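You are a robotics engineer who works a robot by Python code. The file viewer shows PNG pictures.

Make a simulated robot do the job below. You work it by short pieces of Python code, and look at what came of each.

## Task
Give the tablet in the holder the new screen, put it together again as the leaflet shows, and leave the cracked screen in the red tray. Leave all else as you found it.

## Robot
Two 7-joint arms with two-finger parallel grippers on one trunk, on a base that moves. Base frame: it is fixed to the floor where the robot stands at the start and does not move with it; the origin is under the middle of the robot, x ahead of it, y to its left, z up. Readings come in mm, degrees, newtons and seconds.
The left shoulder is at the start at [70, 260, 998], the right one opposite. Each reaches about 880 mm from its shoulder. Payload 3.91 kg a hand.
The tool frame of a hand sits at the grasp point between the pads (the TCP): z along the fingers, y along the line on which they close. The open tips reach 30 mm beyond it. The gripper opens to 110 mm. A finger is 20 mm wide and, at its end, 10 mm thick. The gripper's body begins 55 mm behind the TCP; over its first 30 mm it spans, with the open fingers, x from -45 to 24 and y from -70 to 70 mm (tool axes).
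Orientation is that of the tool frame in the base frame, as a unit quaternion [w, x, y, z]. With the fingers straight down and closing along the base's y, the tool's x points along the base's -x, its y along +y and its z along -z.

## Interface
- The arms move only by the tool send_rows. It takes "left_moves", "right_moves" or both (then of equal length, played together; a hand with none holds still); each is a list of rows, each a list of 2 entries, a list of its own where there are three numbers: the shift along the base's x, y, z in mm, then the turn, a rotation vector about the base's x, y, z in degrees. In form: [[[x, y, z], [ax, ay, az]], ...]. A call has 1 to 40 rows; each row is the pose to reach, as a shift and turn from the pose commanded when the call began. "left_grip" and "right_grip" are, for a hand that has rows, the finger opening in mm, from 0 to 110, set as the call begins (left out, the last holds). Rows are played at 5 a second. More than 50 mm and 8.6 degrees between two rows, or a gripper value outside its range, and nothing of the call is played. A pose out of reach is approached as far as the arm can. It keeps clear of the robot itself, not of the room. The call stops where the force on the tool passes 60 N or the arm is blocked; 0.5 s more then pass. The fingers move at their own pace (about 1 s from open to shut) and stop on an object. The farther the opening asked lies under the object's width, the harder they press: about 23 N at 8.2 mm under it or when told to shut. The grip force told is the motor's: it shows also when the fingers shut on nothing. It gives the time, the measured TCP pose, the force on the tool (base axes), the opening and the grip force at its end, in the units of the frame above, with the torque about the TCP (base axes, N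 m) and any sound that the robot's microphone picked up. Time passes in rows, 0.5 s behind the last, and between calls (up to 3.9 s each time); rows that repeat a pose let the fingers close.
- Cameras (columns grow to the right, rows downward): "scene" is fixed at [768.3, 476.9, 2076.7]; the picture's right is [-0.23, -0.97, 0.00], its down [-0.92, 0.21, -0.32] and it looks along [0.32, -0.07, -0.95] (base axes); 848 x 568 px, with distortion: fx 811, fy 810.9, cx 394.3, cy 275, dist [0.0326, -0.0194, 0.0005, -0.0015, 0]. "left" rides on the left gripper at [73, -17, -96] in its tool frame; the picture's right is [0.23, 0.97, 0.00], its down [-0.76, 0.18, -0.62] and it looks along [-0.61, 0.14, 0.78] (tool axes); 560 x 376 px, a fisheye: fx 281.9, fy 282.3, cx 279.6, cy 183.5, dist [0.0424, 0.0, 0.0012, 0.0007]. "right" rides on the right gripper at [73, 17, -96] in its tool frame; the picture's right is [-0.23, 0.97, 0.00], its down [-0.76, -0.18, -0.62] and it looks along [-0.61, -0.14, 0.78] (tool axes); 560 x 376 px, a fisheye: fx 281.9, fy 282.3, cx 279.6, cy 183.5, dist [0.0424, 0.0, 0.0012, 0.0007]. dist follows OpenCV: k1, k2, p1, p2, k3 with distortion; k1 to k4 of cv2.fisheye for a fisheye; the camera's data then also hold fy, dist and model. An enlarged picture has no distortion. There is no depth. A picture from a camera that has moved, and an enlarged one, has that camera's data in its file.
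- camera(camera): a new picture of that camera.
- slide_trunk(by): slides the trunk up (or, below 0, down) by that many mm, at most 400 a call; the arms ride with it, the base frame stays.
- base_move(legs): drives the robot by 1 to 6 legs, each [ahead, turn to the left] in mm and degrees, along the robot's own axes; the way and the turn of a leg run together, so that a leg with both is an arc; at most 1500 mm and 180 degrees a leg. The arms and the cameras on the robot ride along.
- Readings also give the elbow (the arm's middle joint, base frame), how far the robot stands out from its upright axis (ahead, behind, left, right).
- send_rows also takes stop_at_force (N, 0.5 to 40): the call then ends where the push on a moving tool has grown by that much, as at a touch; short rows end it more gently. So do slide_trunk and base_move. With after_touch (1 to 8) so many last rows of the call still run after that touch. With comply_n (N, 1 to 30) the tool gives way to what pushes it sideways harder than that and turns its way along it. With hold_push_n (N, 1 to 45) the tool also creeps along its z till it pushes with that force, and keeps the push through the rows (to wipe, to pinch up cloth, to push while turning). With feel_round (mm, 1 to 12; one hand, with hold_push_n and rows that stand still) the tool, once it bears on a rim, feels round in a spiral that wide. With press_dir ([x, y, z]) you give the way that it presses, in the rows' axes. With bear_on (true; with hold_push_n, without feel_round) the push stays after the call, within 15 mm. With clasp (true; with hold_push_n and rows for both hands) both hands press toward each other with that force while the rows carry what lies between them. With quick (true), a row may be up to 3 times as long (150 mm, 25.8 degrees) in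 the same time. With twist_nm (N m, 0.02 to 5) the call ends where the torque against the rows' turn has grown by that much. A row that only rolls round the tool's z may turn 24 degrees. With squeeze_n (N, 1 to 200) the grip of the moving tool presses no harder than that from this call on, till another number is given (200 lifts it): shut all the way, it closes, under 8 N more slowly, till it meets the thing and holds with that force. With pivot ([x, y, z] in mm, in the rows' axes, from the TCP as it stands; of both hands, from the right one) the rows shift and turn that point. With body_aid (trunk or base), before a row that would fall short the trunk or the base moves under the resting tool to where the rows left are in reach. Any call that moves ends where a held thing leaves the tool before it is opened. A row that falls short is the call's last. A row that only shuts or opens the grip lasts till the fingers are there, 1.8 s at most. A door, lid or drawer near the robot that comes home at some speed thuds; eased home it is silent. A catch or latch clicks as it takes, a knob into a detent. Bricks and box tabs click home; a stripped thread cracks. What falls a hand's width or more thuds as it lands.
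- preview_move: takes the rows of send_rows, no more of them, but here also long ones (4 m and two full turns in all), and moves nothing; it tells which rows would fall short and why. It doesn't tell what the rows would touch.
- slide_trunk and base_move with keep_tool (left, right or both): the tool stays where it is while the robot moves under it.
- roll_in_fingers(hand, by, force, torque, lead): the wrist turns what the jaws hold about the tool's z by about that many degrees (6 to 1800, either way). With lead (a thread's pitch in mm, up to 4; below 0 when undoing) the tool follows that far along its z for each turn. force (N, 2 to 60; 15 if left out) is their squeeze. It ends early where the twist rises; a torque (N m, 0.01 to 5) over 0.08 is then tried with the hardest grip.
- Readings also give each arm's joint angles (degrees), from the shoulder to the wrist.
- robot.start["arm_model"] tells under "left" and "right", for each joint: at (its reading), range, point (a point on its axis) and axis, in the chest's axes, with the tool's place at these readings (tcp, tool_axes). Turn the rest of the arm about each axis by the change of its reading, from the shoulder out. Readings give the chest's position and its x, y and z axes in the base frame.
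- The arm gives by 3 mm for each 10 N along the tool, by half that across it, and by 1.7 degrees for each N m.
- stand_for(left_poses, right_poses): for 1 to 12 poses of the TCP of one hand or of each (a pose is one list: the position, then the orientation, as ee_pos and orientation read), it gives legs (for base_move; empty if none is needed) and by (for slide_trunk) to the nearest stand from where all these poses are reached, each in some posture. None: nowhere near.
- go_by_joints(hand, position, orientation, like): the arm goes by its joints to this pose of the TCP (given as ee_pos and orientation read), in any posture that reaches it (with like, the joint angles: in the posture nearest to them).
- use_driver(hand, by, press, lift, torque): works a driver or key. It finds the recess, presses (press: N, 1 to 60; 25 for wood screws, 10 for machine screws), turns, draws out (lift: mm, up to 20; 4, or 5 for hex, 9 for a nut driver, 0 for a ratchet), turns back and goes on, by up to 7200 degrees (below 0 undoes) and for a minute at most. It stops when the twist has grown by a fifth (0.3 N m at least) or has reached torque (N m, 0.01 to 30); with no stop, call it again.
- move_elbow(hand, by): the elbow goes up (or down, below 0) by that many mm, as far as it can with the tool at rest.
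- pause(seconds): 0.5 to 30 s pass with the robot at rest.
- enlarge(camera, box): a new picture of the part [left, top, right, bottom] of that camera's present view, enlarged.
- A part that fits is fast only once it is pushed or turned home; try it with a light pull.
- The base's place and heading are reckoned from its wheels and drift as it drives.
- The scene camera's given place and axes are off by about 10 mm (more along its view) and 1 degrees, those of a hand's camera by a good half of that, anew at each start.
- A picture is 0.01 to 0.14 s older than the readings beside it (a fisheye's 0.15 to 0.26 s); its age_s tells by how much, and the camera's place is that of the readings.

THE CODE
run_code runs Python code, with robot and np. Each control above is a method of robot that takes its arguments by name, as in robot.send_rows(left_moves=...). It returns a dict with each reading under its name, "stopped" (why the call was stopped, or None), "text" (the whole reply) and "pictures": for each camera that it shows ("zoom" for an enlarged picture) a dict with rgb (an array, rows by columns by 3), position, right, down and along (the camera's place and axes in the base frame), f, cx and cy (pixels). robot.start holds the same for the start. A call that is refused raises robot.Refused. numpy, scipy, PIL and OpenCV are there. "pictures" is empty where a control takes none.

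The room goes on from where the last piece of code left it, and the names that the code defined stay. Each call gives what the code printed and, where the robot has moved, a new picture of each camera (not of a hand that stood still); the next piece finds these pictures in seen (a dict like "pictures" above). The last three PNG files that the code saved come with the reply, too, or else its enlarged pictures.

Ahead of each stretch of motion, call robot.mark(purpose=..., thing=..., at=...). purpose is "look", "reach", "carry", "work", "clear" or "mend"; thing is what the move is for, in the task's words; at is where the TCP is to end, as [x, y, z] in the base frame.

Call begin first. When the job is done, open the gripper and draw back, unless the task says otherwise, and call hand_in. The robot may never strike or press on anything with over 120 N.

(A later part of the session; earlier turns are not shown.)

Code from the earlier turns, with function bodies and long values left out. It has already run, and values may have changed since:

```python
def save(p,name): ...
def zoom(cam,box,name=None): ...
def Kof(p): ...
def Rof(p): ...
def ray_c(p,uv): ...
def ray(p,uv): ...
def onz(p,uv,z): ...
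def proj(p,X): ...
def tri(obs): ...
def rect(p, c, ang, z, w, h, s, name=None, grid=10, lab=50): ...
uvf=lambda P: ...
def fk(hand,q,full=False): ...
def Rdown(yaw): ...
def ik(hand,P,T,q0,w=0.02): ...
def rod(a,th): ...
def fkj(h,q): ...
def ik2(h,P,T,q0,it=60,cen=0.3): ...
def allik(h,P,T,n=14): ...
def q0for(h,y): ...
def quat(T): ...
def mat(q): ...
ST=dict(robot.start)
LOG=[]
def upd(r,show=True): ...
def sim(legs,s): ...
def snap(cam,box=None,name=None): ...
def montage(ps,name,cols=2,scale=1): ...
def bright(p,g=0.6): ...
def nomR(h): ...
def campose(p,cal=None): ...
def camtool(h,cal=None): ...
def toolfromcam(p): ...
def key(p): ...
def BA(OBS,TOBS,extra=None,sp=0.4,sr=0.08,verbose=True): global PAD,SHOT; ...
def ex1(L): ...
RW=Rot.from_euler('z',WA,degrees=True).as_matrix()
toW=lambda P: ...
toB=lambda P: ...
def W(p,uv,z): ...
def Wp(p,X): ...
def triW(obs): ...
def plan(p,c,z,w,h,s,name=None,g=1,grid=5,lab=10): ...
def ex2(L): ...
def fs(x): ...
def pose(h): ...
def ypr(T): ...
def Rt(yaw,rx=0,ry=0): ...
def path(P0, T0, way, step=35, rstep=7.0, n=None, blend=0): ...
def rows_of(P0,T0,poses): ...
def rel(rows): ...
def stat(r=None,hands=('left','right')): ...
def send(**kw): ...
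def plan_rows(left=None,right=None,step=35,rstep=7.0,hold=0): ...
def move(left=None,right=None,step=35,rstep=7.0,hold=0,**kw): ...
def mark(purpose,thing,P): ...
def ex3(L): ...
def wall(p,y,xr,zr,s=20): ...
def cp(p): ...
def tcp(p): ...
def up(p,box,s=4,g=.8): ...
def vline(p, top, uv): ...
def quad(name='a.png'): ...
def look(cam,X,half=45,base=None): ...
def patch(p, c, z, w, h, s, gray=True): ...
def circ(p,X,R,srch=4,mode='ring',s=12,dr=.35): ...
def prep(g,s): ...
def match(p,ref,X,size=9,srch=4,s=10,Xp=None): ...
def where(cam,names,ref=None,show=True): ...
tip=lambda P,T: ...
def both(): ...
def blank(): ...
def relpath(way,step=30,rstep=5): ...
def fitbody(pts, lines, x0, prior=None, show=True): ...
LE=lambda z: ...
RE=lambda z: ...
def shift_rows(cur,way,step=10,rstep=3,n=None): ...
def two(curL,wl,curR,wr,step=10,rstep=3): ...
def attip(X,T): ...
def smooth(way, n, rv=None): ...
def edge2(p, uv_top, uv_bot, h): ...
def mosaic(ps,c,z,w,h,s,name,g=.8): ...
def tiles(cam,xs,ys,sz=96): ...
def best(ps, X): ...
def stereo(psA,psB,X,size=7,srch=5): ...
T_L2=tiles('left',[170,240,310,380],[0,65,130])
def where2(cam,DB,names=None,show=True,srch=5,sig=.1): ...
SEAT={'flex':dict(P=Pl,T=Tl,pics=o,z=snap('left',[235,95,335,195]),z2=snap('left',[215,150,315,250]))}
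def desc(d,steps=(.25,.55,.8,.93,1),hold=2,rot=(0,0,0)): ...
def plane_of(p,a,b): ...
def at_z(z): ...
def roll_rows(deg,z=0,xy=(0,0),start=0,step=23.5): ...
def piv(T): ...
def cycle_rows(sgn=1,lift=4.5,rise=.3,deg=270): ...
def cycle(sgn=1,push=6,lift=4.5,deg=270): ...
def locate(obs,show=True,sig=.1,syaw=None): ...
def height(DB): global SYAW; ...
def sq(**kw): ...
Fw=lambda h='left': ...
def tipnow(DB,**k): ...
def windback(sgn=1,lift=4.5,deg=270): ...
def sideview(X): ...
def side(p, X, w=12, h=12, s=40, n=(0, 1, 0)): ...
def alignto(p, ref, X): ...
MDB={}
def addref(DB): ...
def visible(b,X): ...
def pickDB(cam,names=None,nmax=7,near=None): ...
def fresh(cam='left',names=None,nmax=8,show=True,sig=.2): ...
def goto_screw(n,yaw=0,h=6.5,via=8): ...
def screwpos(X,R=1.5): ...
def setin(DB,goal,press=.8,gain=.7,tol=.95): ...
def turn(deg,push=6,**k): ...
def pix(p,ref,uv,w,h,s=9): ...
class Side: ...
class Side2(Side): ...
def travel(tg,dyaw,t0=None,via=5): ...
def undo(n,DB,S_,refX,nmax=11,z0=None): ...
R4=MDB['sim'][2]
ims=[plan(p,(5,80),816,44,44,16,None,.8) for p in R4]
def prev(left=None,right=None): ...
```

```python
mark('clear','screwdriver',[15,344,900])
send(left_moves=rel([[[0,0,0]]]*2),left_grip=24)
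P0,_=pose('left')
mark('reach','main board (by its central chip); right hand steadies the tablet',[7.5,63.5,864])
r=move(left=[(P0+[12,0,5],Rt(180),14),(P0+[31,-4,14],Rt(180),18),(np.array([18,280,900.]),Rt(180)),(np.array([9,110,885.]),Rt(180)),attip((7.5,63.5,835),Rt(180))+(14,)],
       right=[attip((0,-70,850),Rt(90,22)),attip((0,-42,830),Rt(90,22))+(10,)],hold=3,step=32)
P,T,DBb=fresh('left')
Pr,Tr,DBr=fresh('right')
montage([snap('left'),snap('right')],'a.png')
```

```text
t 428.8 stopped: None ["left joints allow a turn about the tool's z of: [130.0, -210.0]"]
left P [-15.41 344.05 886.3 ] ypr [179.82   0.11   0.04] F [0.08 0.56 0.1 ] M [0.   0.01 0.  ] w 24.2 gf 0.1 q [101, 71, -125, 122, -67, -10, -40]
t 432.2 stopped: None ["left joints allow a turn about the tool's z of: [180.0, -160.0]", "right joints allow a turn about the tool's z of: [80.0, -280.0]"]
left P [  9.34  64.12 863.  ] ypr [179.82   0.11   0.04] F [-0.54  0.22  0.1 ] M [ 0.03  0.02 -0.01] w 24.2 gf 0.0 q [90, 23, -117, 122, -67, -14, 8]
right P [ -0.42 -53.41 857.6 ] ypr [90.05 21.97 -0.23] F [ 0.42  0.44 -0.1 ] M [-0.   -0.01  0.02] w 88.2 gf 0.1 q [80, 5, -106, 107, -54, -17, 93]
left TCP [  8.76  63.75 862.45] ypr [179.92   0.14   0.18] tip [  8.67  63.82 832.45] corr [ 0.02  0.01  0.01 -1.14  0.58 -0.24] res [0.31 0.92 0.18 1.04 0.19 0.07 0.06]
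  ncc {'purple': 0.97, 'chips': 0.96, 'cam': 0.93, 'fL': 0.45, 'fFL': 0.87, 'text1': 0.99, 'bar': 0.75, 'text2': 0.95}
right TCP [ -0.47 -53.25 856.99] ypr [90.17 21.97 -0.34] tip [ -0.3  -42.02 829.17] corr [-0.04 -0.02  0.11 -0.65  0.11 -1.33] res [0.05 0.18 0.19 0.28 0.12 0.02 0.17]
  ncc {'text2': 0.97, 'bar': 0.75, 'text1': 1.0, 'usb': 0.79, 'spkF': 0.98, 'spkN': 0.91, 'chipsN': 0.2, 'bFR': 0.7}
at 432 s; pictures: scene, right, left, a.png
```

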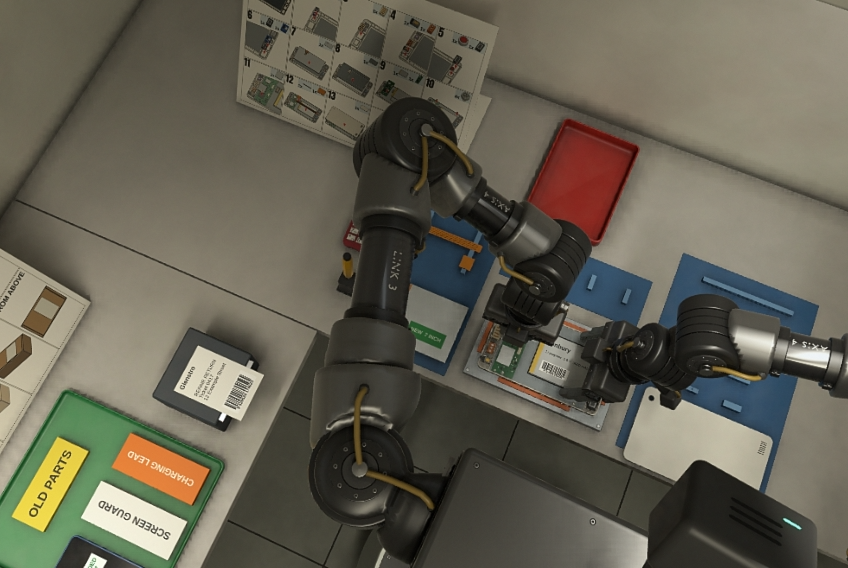

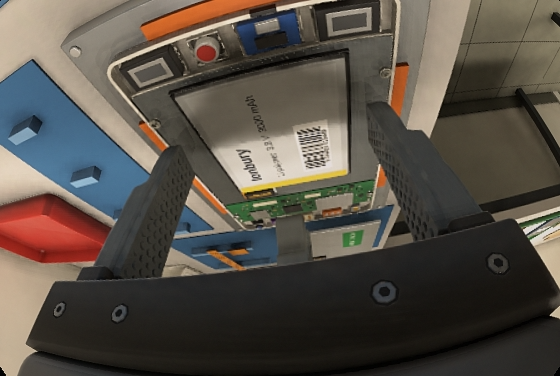

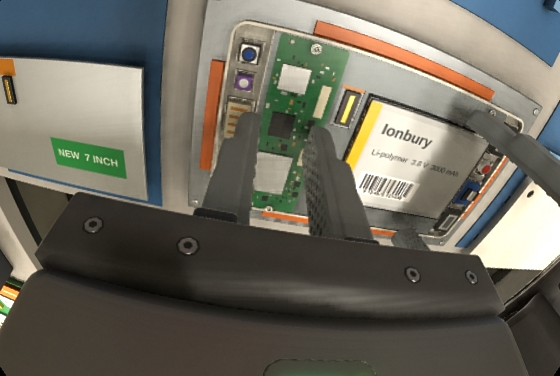

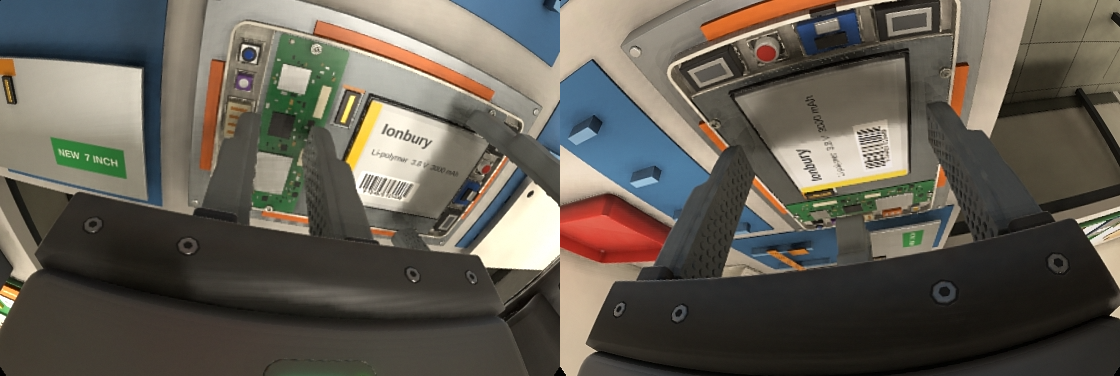

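```python
P,T,_=fresh('left',['purple','cam','text1','text2','bNL','bFR','bNR','bFL','dots','yellow'],nmax=10)
T_L4=tiles('left',[190,274,358,442],[0,80,160],96); T_L4b=snap('left')
T_R4=tiles('right',[100,184,268,352],[0,80,160],96)
mosaic(T_L4,(0,50),817,110,130,8,'a.png')
for nm,X in dict(sim=[12,88.5,817],purple=[27,88.7,817],blackchip=[15,69.5,818.5],blackchip2=[15,57,818.5],white=[28.5,70.5,818.5],white2=[42.5,56,818.5],small=[18,73.8,817.5],small2=[21.5,69.5,817.5],small3=[45,47,817.5],small4=[12,47.5,818],bcorner=[56,75.5,817],bcorner2=[56,40.5,817],pin=[54.5,69.7,817],shield=[-12,73,819],shield2=[-12,52,819],scr=[54.1,58,819]).items():
    try: print(nm,stereo(T_L2,T_L4,X,size=3.5,srch=2))
    except Exception as e: print(nm,e)
```

```text
left TCP [  8.64  63.71 862.51] ypr [179.97   0.11   0.15] tip [  8.57  63.77 832.51] corr [-0.02 -0.02  0.07 -1.33  0.66 -0.15] res [0.2  0.08 0.3  0.13 0.3 ]
  ncc {'purple': 0.98, 'cam': 0.92, 'text1': 0.99, 'text2': 0.94, 'bFR': 0.85}
sim (array([ 12.12,  89.73, 817.4 ]), 0.99, 1.22)
purple (array([ 27.12,  88.82, 816.75]), 0.9, 0.15)
blackchip (array([ 15.53,  69.28, 816.85]), 0.43, 0.15)
blackchip2 (array([ 15.44,  56.69, 817.1 ]), 0.85, 0.12)
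white (array([ 28.76,  70.41, 817.87]), 0.89, 0.05)
white2 (array([ 42.73,  55.91, 818.04]), 0.98, 0.05)
small (array([ 18.18,  73.84, 816.99]), 0.96, 0.13)
small2 (array([ 21.68,  69.51, 817.02]), 0.94, 0.12)
small3 (array([ 45.2 ,  46.87, 817.12]), 0.96, 0.02)
small4 (array([ 10.28,  50.34, 824.2 ]), 0.82, 0.51)
bcorner (array([ 55.84,  74.52, 817.08]), 0.71, 1.0)
bcorner2 (array([ 56.56,  39.33, 816.08]), 0.66, 0.74)
pin (array([ 54.14,  69.84, 817.63]), 0.68, 0.01)
shield (array([-11.92,  72.56, 818.  ]), 0.72, 0.24)
shield2 (array([-11.89,  52.09, 818.38]), 0.83, 0.29)
scr (array([ 54.27,  57.27, 818.66]), 0.51, 0.61)
at 432 s; pictures: a.png
```

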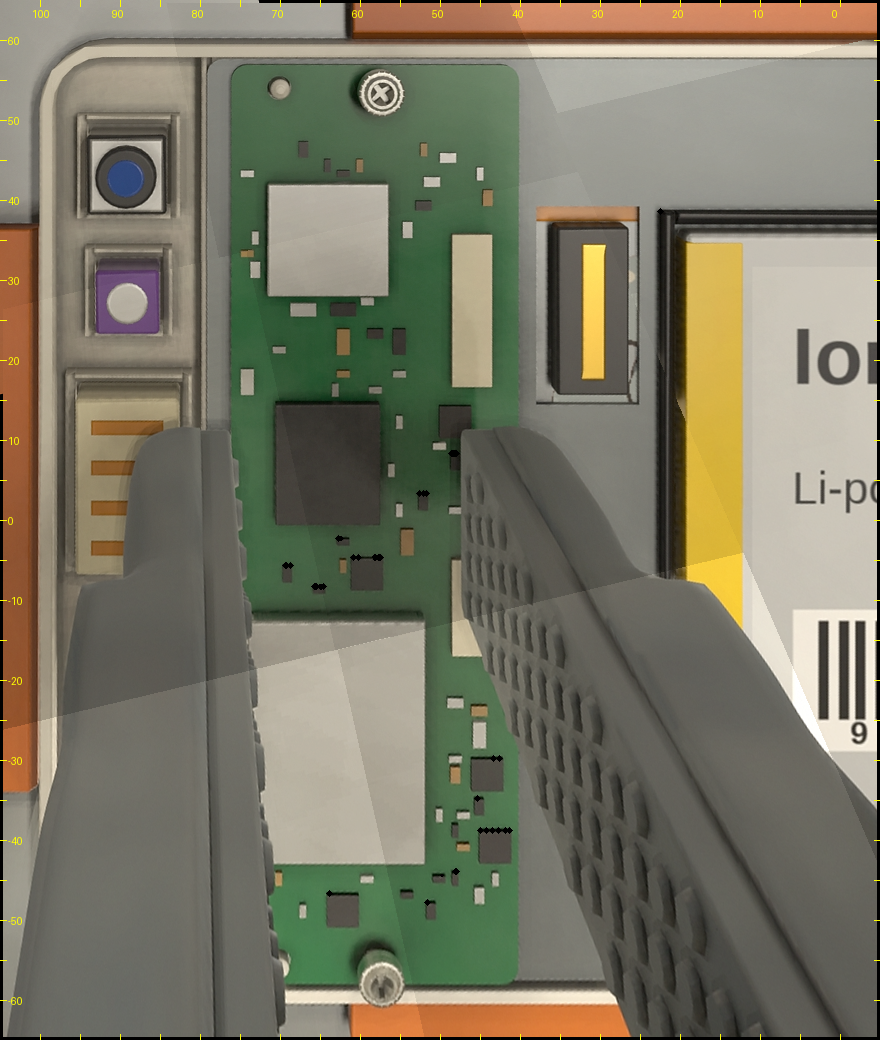

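```python
SEAT['board']=dict(tiles=T_L4,base=T_L4b,rt=T_R4)
d=np.array([5.75,63.7,821.5])-tip(P,T)
mark('reach','main board (by its central chip); right hand steadies the tablet',[5.75,63.7,851.5])
fr=[.3,.6,.85,1,1,1,1,1];zr=[3,6,8,9,10,11,12,13]
r=send(left_moves=rel([[d*[min(1,1.5*f),min(1,1.5*f),f]] for f in fr]),right_moves=rel([[[0.2,1,-z]] for z in zr]),left_grip=16,stop_at_force=2.5)
mark('work','hold the tablet down',pose('right')[0])
r=send(right_moves=rel([[[0,0,0]]]*3),hold_push_n=16,bear_on=True,press_dir=[0,0,-1])
DB4={n:(best(T_L4,np.array(X,float)),np.array(X,float),s) for n,X,s in [('purple',[27.1,88.8,816.9],7),('cam',[44.1,88.6,818.6],8),('s3',[45.2,46.9,817.1],8),('white',[42.7,55.9,818],6),('scr',[54.1,57.5,819.4],6),('text1',[22,-8,819],(12,22)),('con',[34.5,30.5,817],7)]}
P,T,o=where2('left',DB4)
montage([look('left',np.array([7.5,63.7,817]),40),look('right',np.array([7.5,63.7,817]),30)],'a.png')
```

```text
t 433.9 stopped: stopped in row 6 (right hand): the force on the tool changed by as much as was asked; the commanded pose now lies on the row's line, as far along as the tool got ["left joints allow a turn about the tool's z of: [180.0, -160.0]", "right joints allow a turn about the tool's z of: [90.0, -280.0]", "stopped in row 6 (right hand): the force on the tool changed by as much as was asked; the commanded pose now lies on the row's line, as far along as the tool got"]
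left P [  6.07  62.82 852.9 ] ypr [179.82   0.11   0.04] F [ 0.58  0.06 -0.2 ] M [ 0.04  0.02 -0.03] w 16.4 gf 0.1 q [89, 23, -117, 122, -66, -15, 8]
right P [  0.98 -50.76 849.  ] ypr [90.05 22.02 -0.13] F [-0.44 -0.08  1.2 ] M [0.03 0.01 0.01] w 88.2 gf 0.0 q [78, 5, -106, 105, -54, -18, 92]
t 434.8 stopped: None ["right joints allow a turn about the tool's z of: [90.0, -280.0]"]
right P [  0.74 -50.94 848.3 ] ypr [89.95 22.28 -0.15] F [-0.58 -2.42 18.3 ] M [-0.04  0.23  0.01] w 87.6 gf 0.1 q [78, 5, -106, 105, -53, -17, 91]
left TCP [  4.07  62.59 853.15] ypr [179.96   0.11   0.04] tip [  4.05  62.65 823.15] corr [ 0.01  0.    0.01 -0.65 -0.08  0.42] res [0.01 0.05 0.04 0.02 0.03 0.03 0.02]
  ncc {'purple': 0.99, 'cam': 0.98, 's3': 0.98, 'white': 0.99, 'scr': 0.98, 'text1': 1.0, 'con': 0.99}
at 435 s; pictures: scene, right, left, a.png
```

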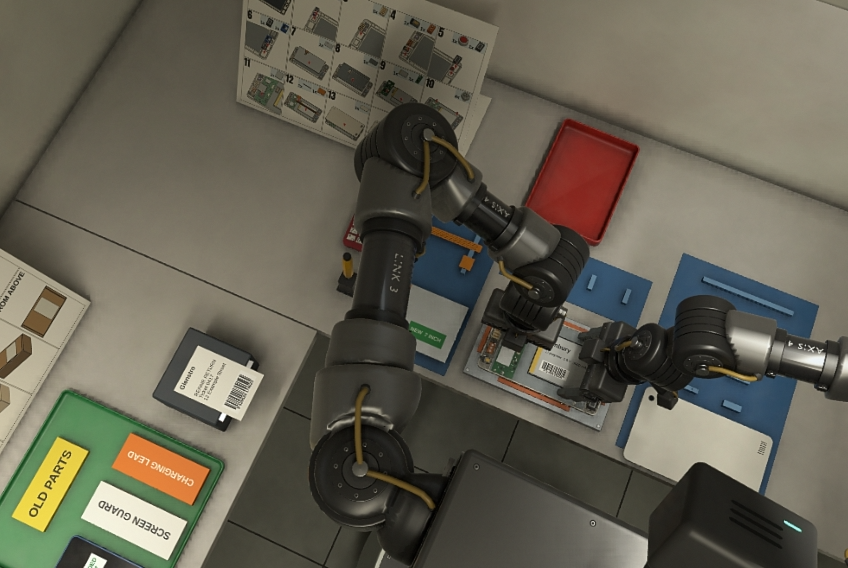

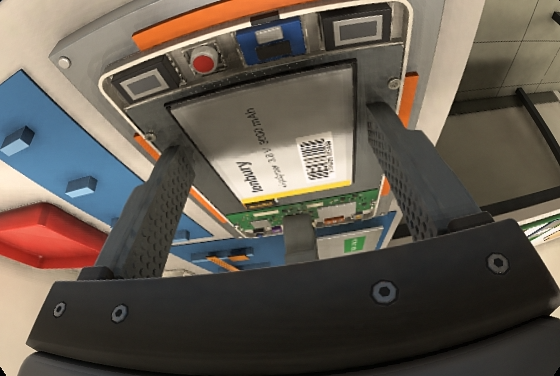

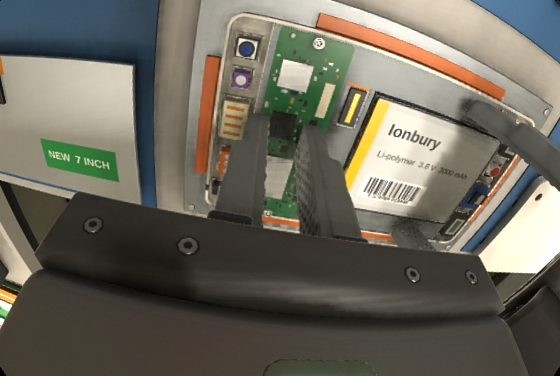

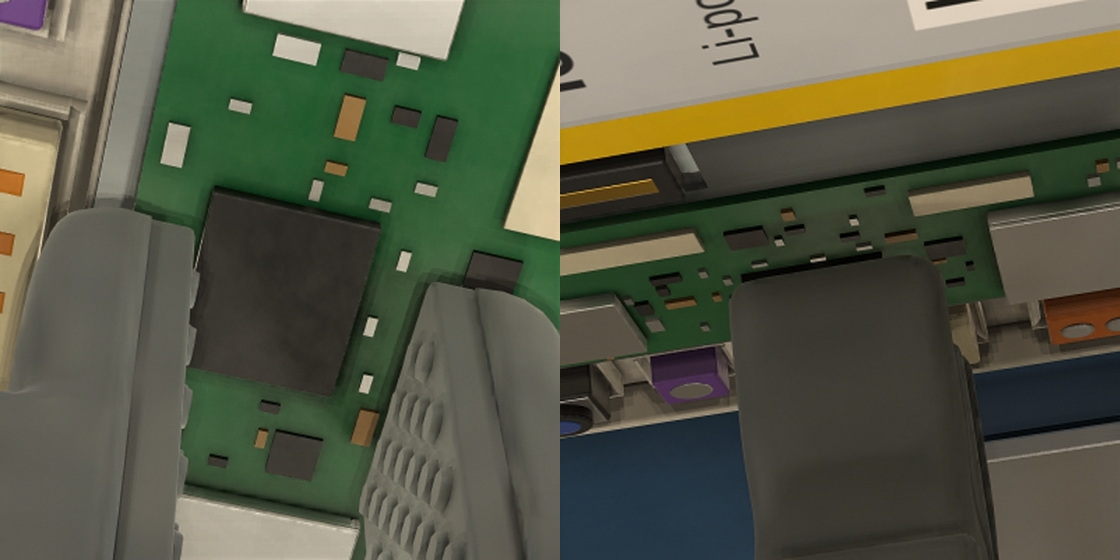

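```python
mark('reach','main board (by its central chip)',[5.75,63.7,846.4])
r=send(left_moves=rel([[[1.0,.6,-1.5]],[[1.4,.9,-3]],[[1.4,.9,-4.5]],[[1.4,.9,-5.5]],[[1.4,.9,-6.2]],[[1.4,.9,-6.8]],[[1.4,.9,-7.3]],[[1.4,.9,-7.7]]]),stop_at_force=2.5)
P,T,o=where2('left',DB4)
montage([look('left',np.array([7.5,63.7,817]),40),look('right',np.array([7.5,63.7,817]),30)],'a.png')
```

```text
t 436.7 stopped: stopped in row 7 (left hand): the force on the tool changed by as much as was asked; the commanded pose now lies on the row's line, as far along as the tool got ["left joints allow a turn about the tool's z of: [180.0, -160.0]", "stopped in row 7 (left hand): the force on the tool changed by as much as was asked; the commanded pose now lies on the row's line, as far along as the tool got"]
left P [  7.06  64.17 848.3 ] ypr [179.82   0.14  -0.07] F [-0.29  0.9   2.6 ] M [0.01 0.02 0.  ] w 16.4 gf 0.0 q [88, 23, -118, 121, -66, -16, 7]
left TCP [  6.17  63.64 847.55] ypr [179.92   0.13   0.11] tip [  6.11  63.71 817.55] corr [ 0.    0.01  0.05 -1.44  0.27  0.54] res [0.01 0.03 0.01 0.03 0.03 0.06 0.04]
  ncc {'purple': 0.99, 'cam': 0.99, 's3': 0.99, 'white': 0.99, 'scr': 0.98, 'text1': 0.99, 'con': 0.99}
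at 437 s; pictures: scene, left, a.png
```

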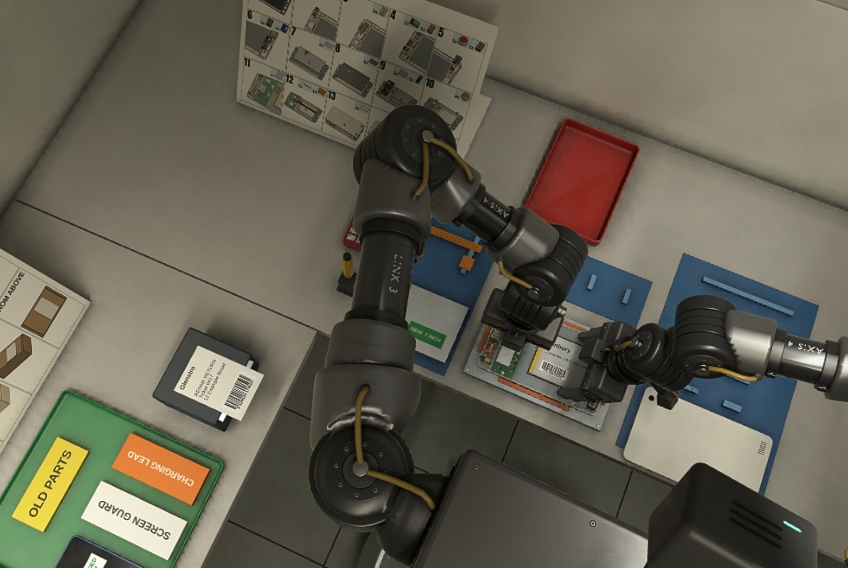

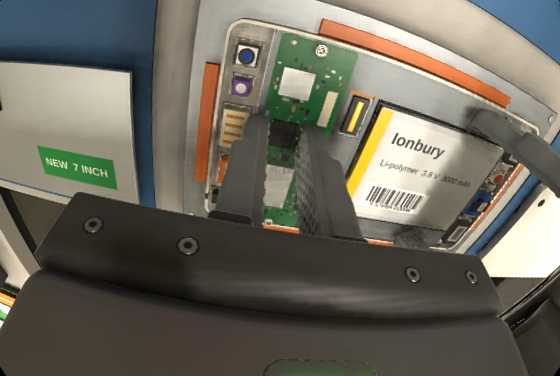

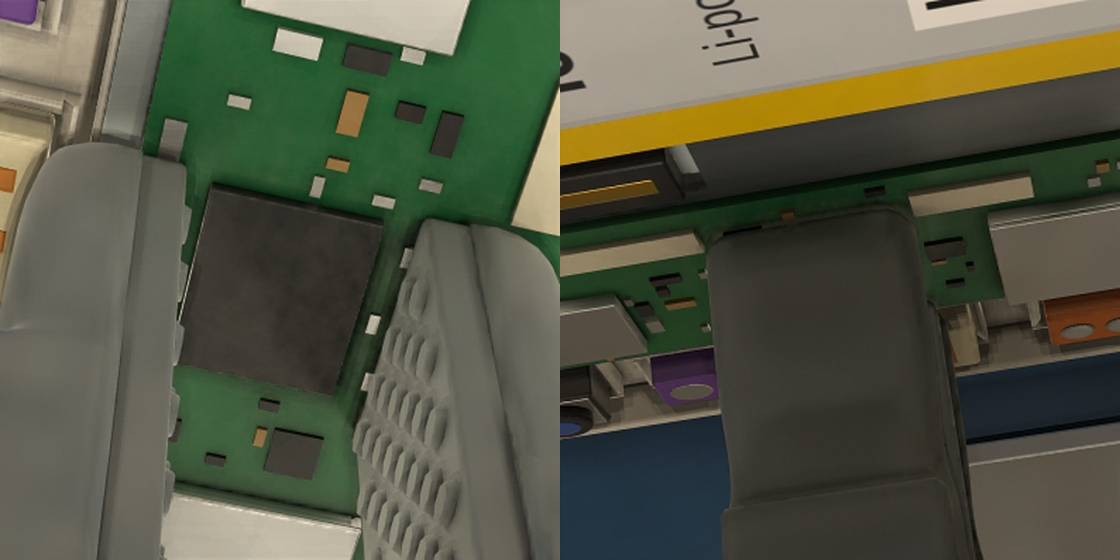

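```python
r=send(left_moves=rel([[[0,0,0]]]*4),left_grip=0,squeeze_n=18)
P,T,o=where2('left',DB4)
montage([look('left',np.array([7.5,63.7,817]),40),look('right',np.array([7.5,63.7,817]),30)],'a.png')
```

```text
t 438.5 stopped: None ["left joints allow a turn about the tool's z of: [180.0, -160.0]"]
left P [  6.96  64.48 848.4 ] ypr [-179.96    0.14   -0.07] F [ 0.17 -0.74  0.9 ] M [-0.05  0.01 -0.01] w 12.1 gf 17.5 q [88, 23, -118, 121, -66, -16, 7]
left TCP [  5.84  63.85 847.77] ypr [179.94   0.08  -0.02] tip [  5.85  63.9  817.77] corr [-0.02  0.02  0.09 -1.01  0.07  1.62] res [0.08 0.01 0.14 0.12 0.04 0.1  0.03]
  ncc {'purple': 0.97, 'cam': 1.0, 's3': 0.98, 'white': 0.99, 'scr': 0.98, 'text1': 1.0, 'con': 0.98}
at 438 s; pictures: scene, left, a.png
```

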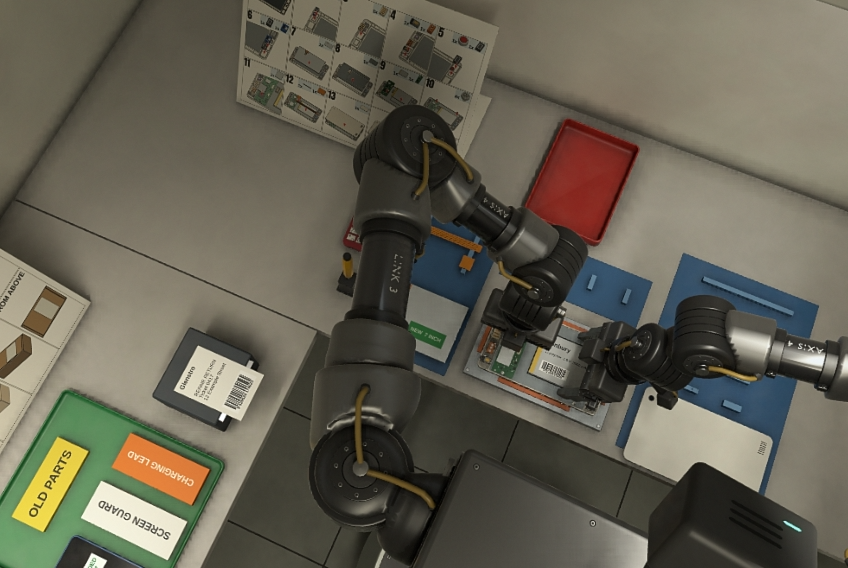

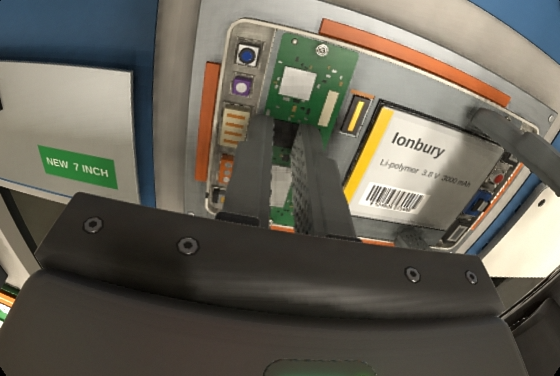

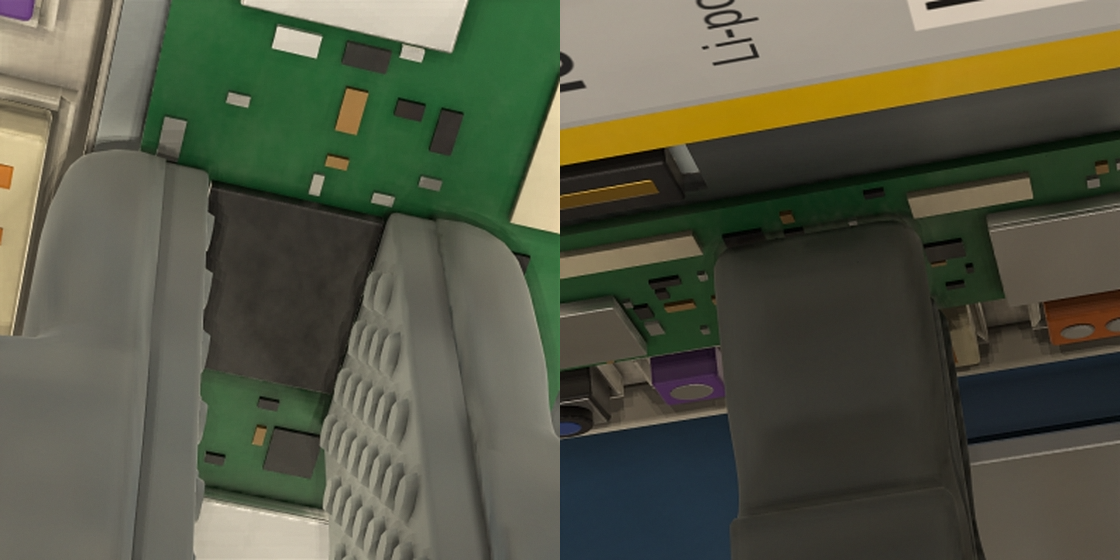

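```python
SEAT['board'].update(P=P,T=T,pics=o,grip_tiles=tiles('left',[190,274,358],[0,80,160],96),rgrip=look('right',np.array([7.5,50,817]),45))
mark('work','pull the main board off its pins',[5.8,63.9,850])
r=send(left_moves=rel([[[0,0,z]] for z in (.5,1,1.5,2,2,2)]))
P2,T2,o2=where2('left',DB4,['purple','cam','text1','con'])
def rise(n,DB,o2,P2,P):
    p=o2[n];uv=match(p,DB[n][0],DB[n][1],DB[n][2],3)[0];return W(p,uv,DB[n][1][2])-DB[n][1]
montage([SEAT['board']['rgrip'],look('right',np.array([7.5,50,817]),45),look('left',np.array([50,60,817]),40),look('left',np.array([-50,60,817]),40)],'a.png')
```

```text
t 439.7 stopped: None ["left joints allow a turn about the tool's z of: [180.0, -160.0]"]
left P [  6.95  64.84 850.2 ] ypr [-179.96    0.14   -0.07] F [-0.33 -1.24  0.2 ] M [-0.01 -0.03 -0.02] w 12.1 gf 17.3 q [88, 23, -117, 121, -66, -16, 7]
left TCP [  6.38  64.25 849.06] ypr [179.93   0.04   0.02] tip [  6.37  64.27 819.06] corr [ 0.01  0.    0.07 -0.1   0.13 -0.26] res [0.04 0.03 0.05 0.03]
  ncc {'purple': 0.98, 'cam': 0.99, 'text1': 0.99, 'con': 0.98}
at 440 s; pictures: scene, a.png
```

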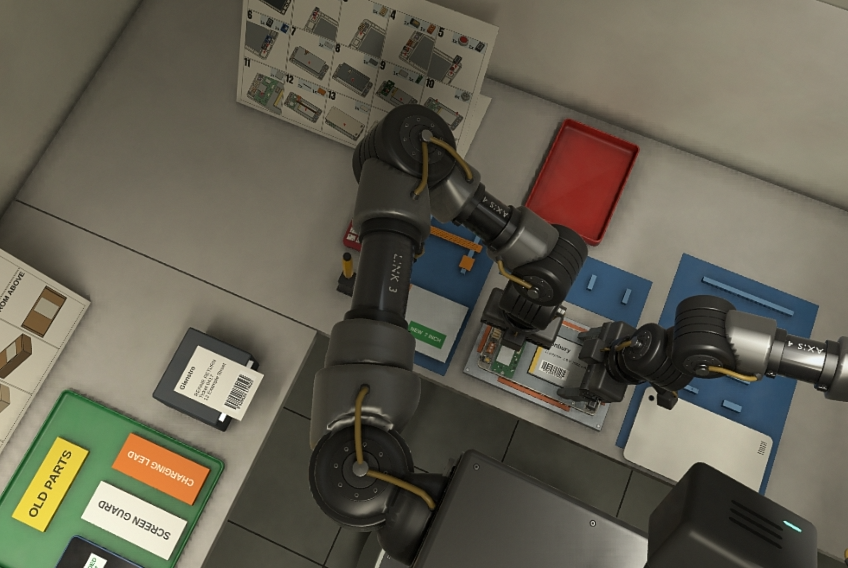

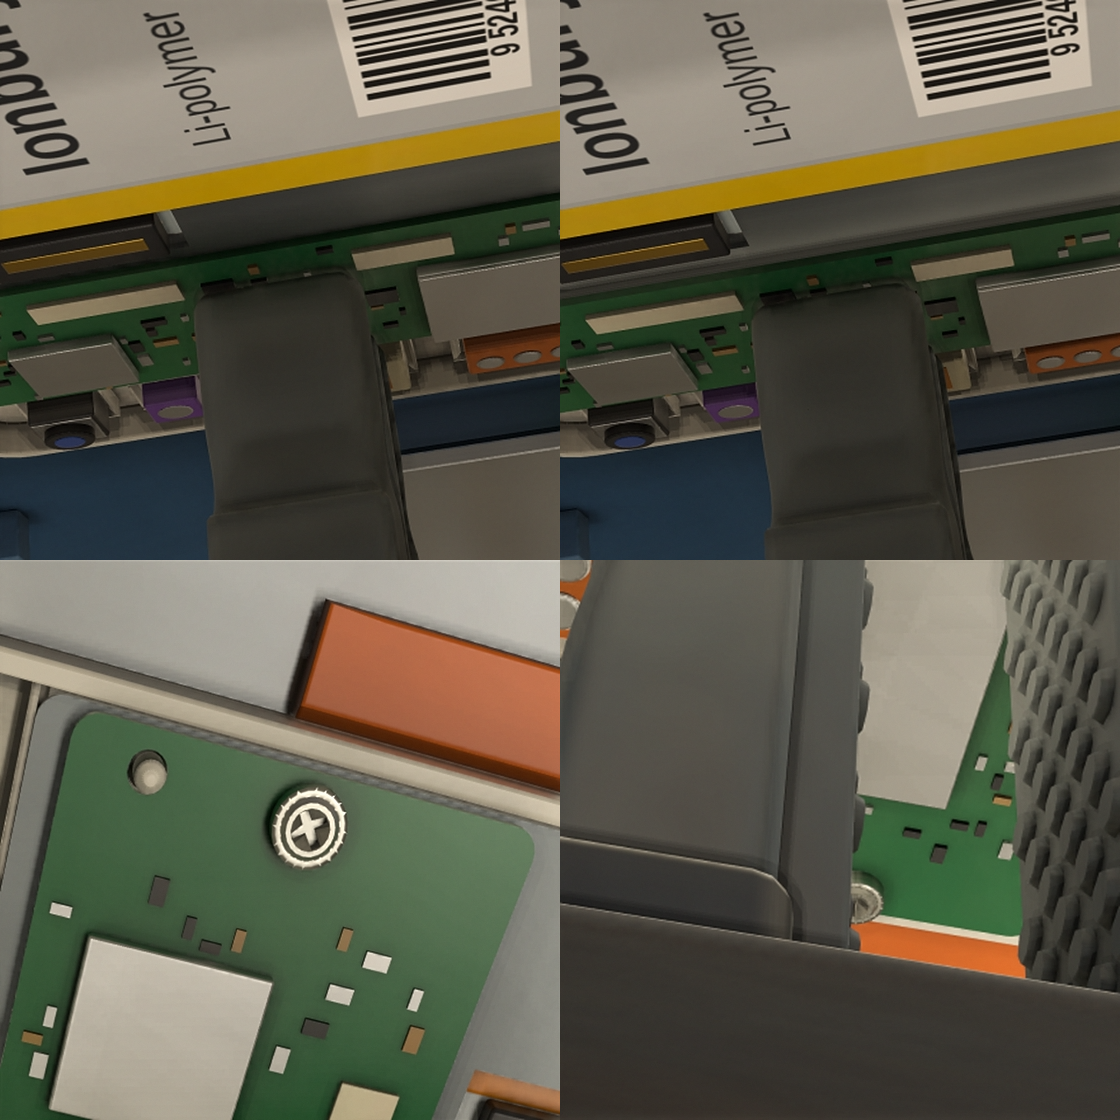

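```python
mark('carry','main board',[5.8,63.9,862])
r=send(left_moves=rel([[[-.2,-.2,z]] for z in (.8,1.8,3,4.5,7,10,13,14,14,14)]))
P2,T2,o2=where2('left',DB4,['purple','cam','text1','con'])
montage([look('right',np.array([54,58,830]),25),look('right',np.array([-55,58,830]),25),look('left',np.array([50,60,830]),40),look('left',np.array([-50,60,830]),40)],'a.png')
```

```text
t 441.9 stopped: None ["left joints allow a turn about the tool's z of: [180.0, -160.0]"]
left P [  6.98  64.61 863.2 ] ypr [-179.96    0.14   -0.07] F [0.11 0.7  0.2 ] M [-0.02 -0.01  0.  ] w 12.1 gf 17.8 q [90, 23, -117, 122, -67, -14, 8]
left TCP [  6.97  63.1  861.95] ypr [179.97   0.09  -0.05] tip [  7.    63.15 831.95] corr [ 0.01  0.    0.04 -0.24  0.75  0.74] res [0.04 0.02 0.04 0.04]
  ncc {'purple': 0.98, 'cam': 0.99, 'text1': 0.99, 'con': 0.98}
at 442 s; pictures: scene, left, a.png
```

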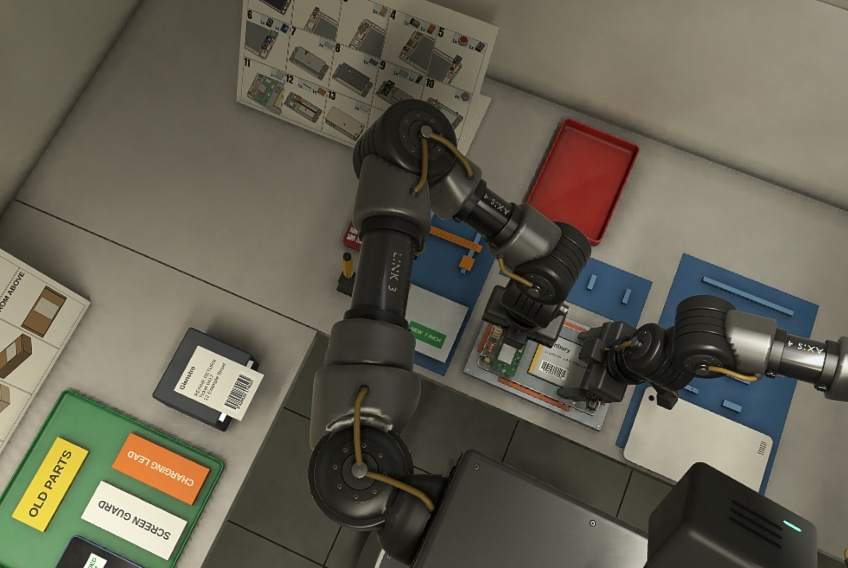

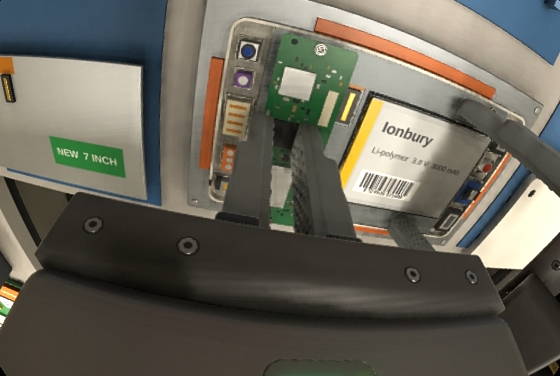

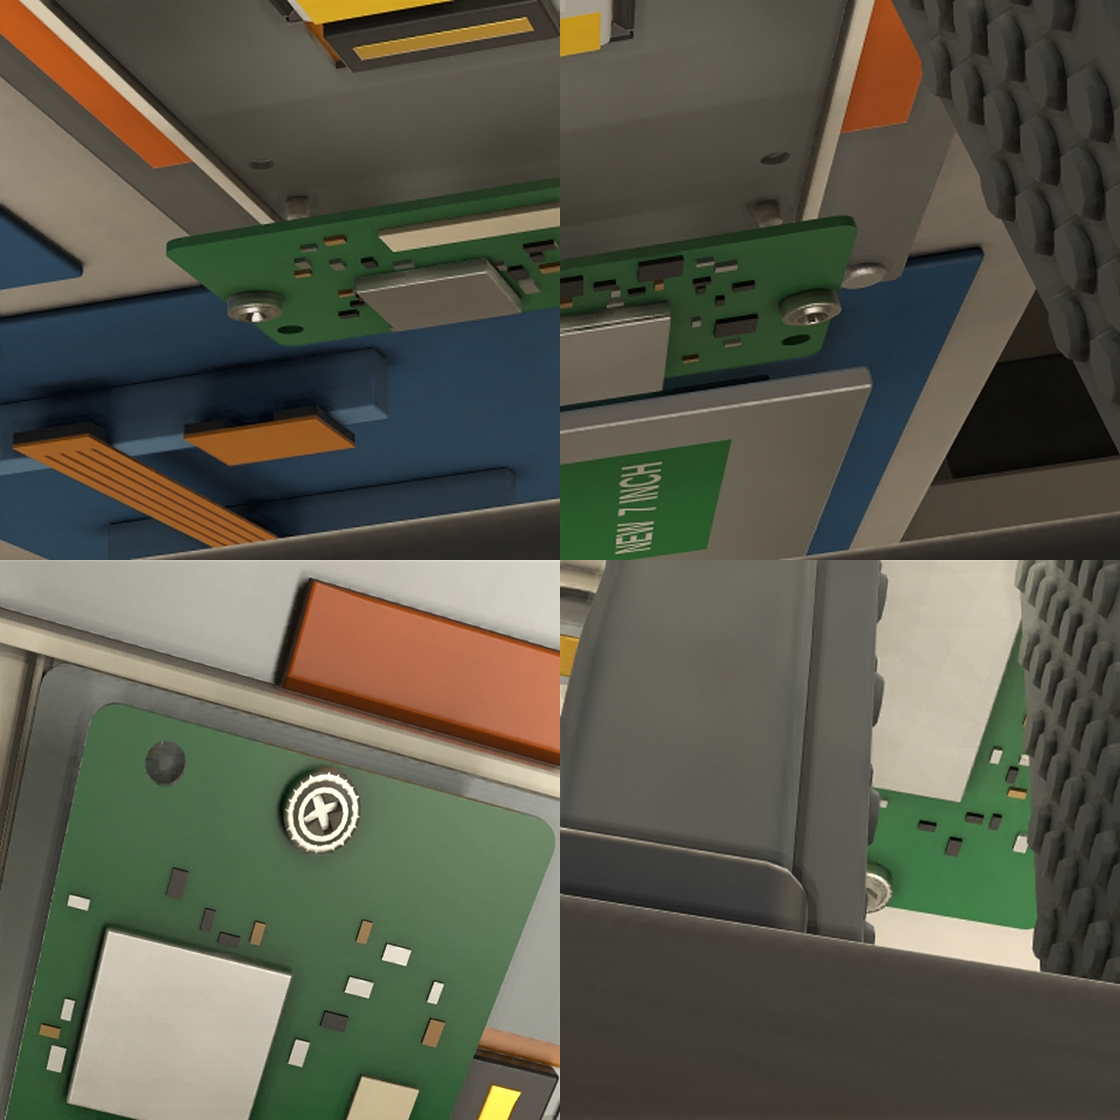

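```python
SEAT['board']['air']=(P2,T2,o2)
t0=tip(P2,T2);d=np.array([143.6,78.85,818.5])-t0
mark('carry','main board to the parking rails',[143.6,78.85,842.3])
rows=smooth([(d*[.85,.85,0]+[0,0,1],[0,0,82]),(d,[0,0,90],1.3)],17)
r=send(left_moves=rows+[rows[-1]]*3)
b=snap('left');plan(b,(150,72),809.7,170,120,6,'a.png',.8)
montage([look('left',np.array([150,97.5,810]),60),look('right',np.array([150,72,810]),40)],'b.png')
```

```text
t 446.0 stopped: None ["left joints allow a turn about the tool's z of: [250.0, -110.0]"]
left P [142.43  79.74 849.7 ] ypr [-90.11  -0.1    0.05] F [-0.03 -0.64 -0.1 ] M [-0.04 -0.01  0.02] w 12.1 gf 17.2 q [87, 24, -110, 91, -69, -3, 69]
at 446 s; pictures: scene, left, a.png, b.png
```

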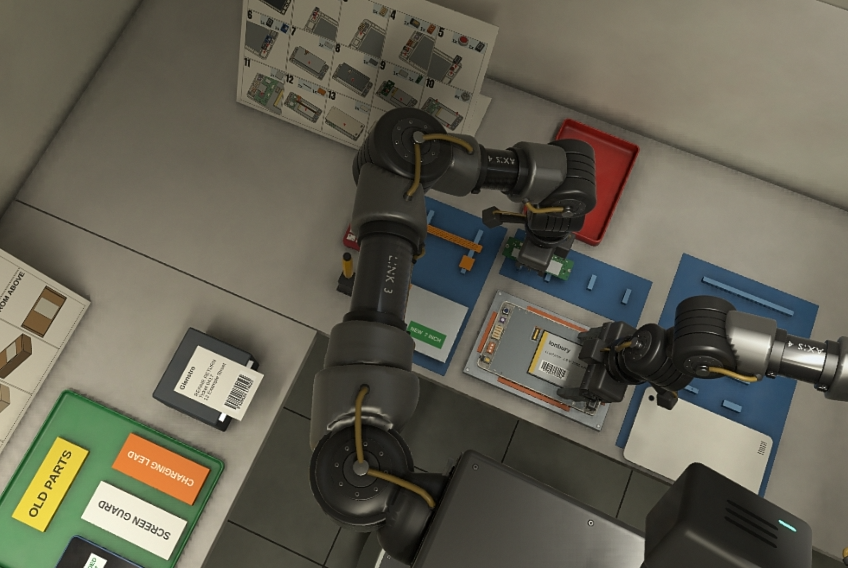

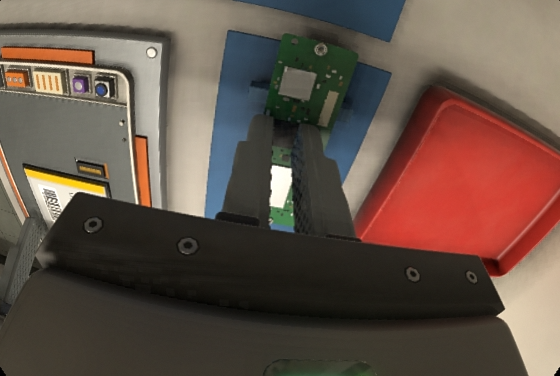

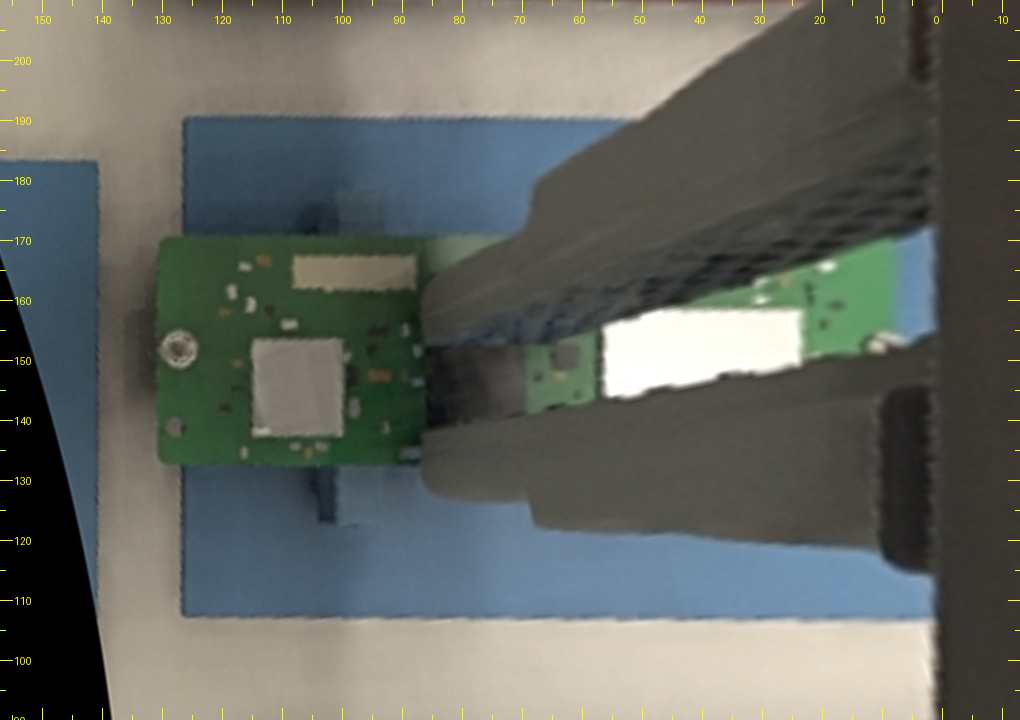

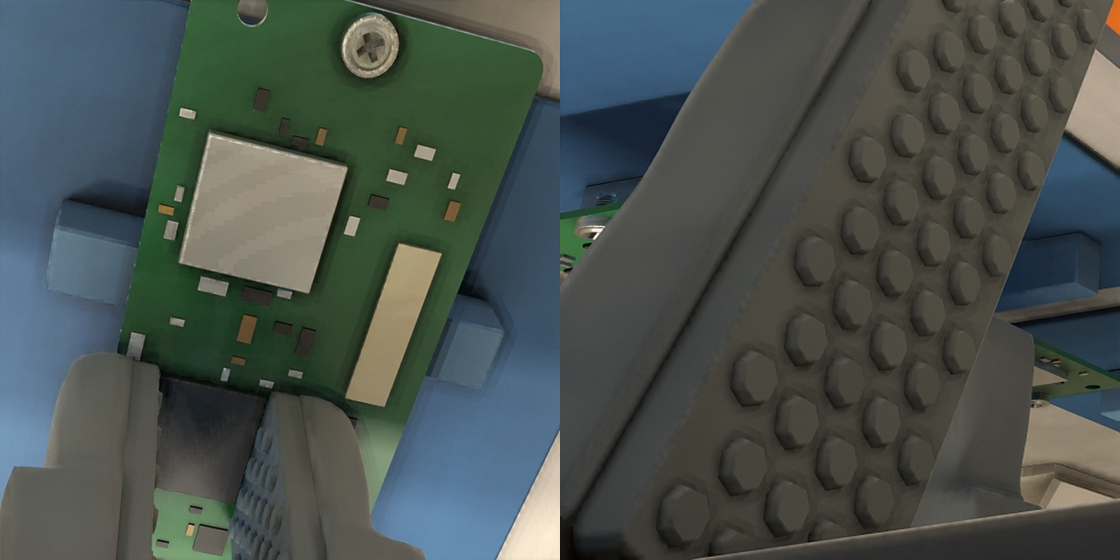

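```python
r=send(left_moves=rel([[[0,0,-z]] for z in (2,4,5.2,6.2,7,7.7,8.4,9)]),stop_at_force=2)
if r['stopped']:
    mark('clear','main board',pose('left')[0])
    r=send(left_moves=rel([[[0,0,0]],[[0,0,.3]],[[0,0,.3]]]),left_grip=17)
P,T,_=fresh('left',['purple','cam','sim','dots','bFL','fFL','text1'],nmax=10)
T_L5=tiles('left',[20,104,188,272,356,440],[0,80,160],96); T_L5b=snap('left')
mosaic(T_L5,(150,80),811,130,100,7,'a.png')
plan(T_L5b,(290,50),815,260,240,4,'b.png',.8,10,20)
```

```text
t 448.0 stopped: stopped in row 8 (left hand): the force on the tool changed by as much as was asked; the commanded pose now lies on the row's line, as far along as the tool got ["left joints allow a turn about the tool's z of: [250.0, -110.0]", "stopped in row 8 (left hand): the force on the tool changed by as much as was asked; the commanded pose now lies on the row's line, as far along as the tool got"]
left P [143.83  79.53 843.8 ] ypr [-90.21  -0.1    0.05] F [-0.84  0.13  0.1 ] M [0.02 0.   0.03] w 12.1 gf 17.1 q [86, 24, -110, 91, -68, -4, 69]
t 449.4 stopped: None ["left joints allow a turn about the tool's z of: [250.0, -110.0]"]
left P [144.12  80.49 841.8 ] ypr [-90.21  -0.1    0.05] F [-0.39  0.7  -0.9 ] M [0.01 0.02 0.01] w 17.2 gf 0.0 q [86, 24, -110, 91, -68, -4, 69]
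left TCP [144.62  80.66 843.83] ypr [-90.23  -0.15   0.1 ] tip [144.57  80.58 813.83] corr [-0.02 -0.03 -0.04 -0.98  0.48  2.17] res [0.16 0.51 0.37 0.12 0.4 ]
  ncc {'bFL': 0.78, 'fFL': 0.63, 'cam': 0.69, 'purple': 0.84, 'sim': 0.68}
at 449 s; pictures: scene, left, a.png, b.png
```

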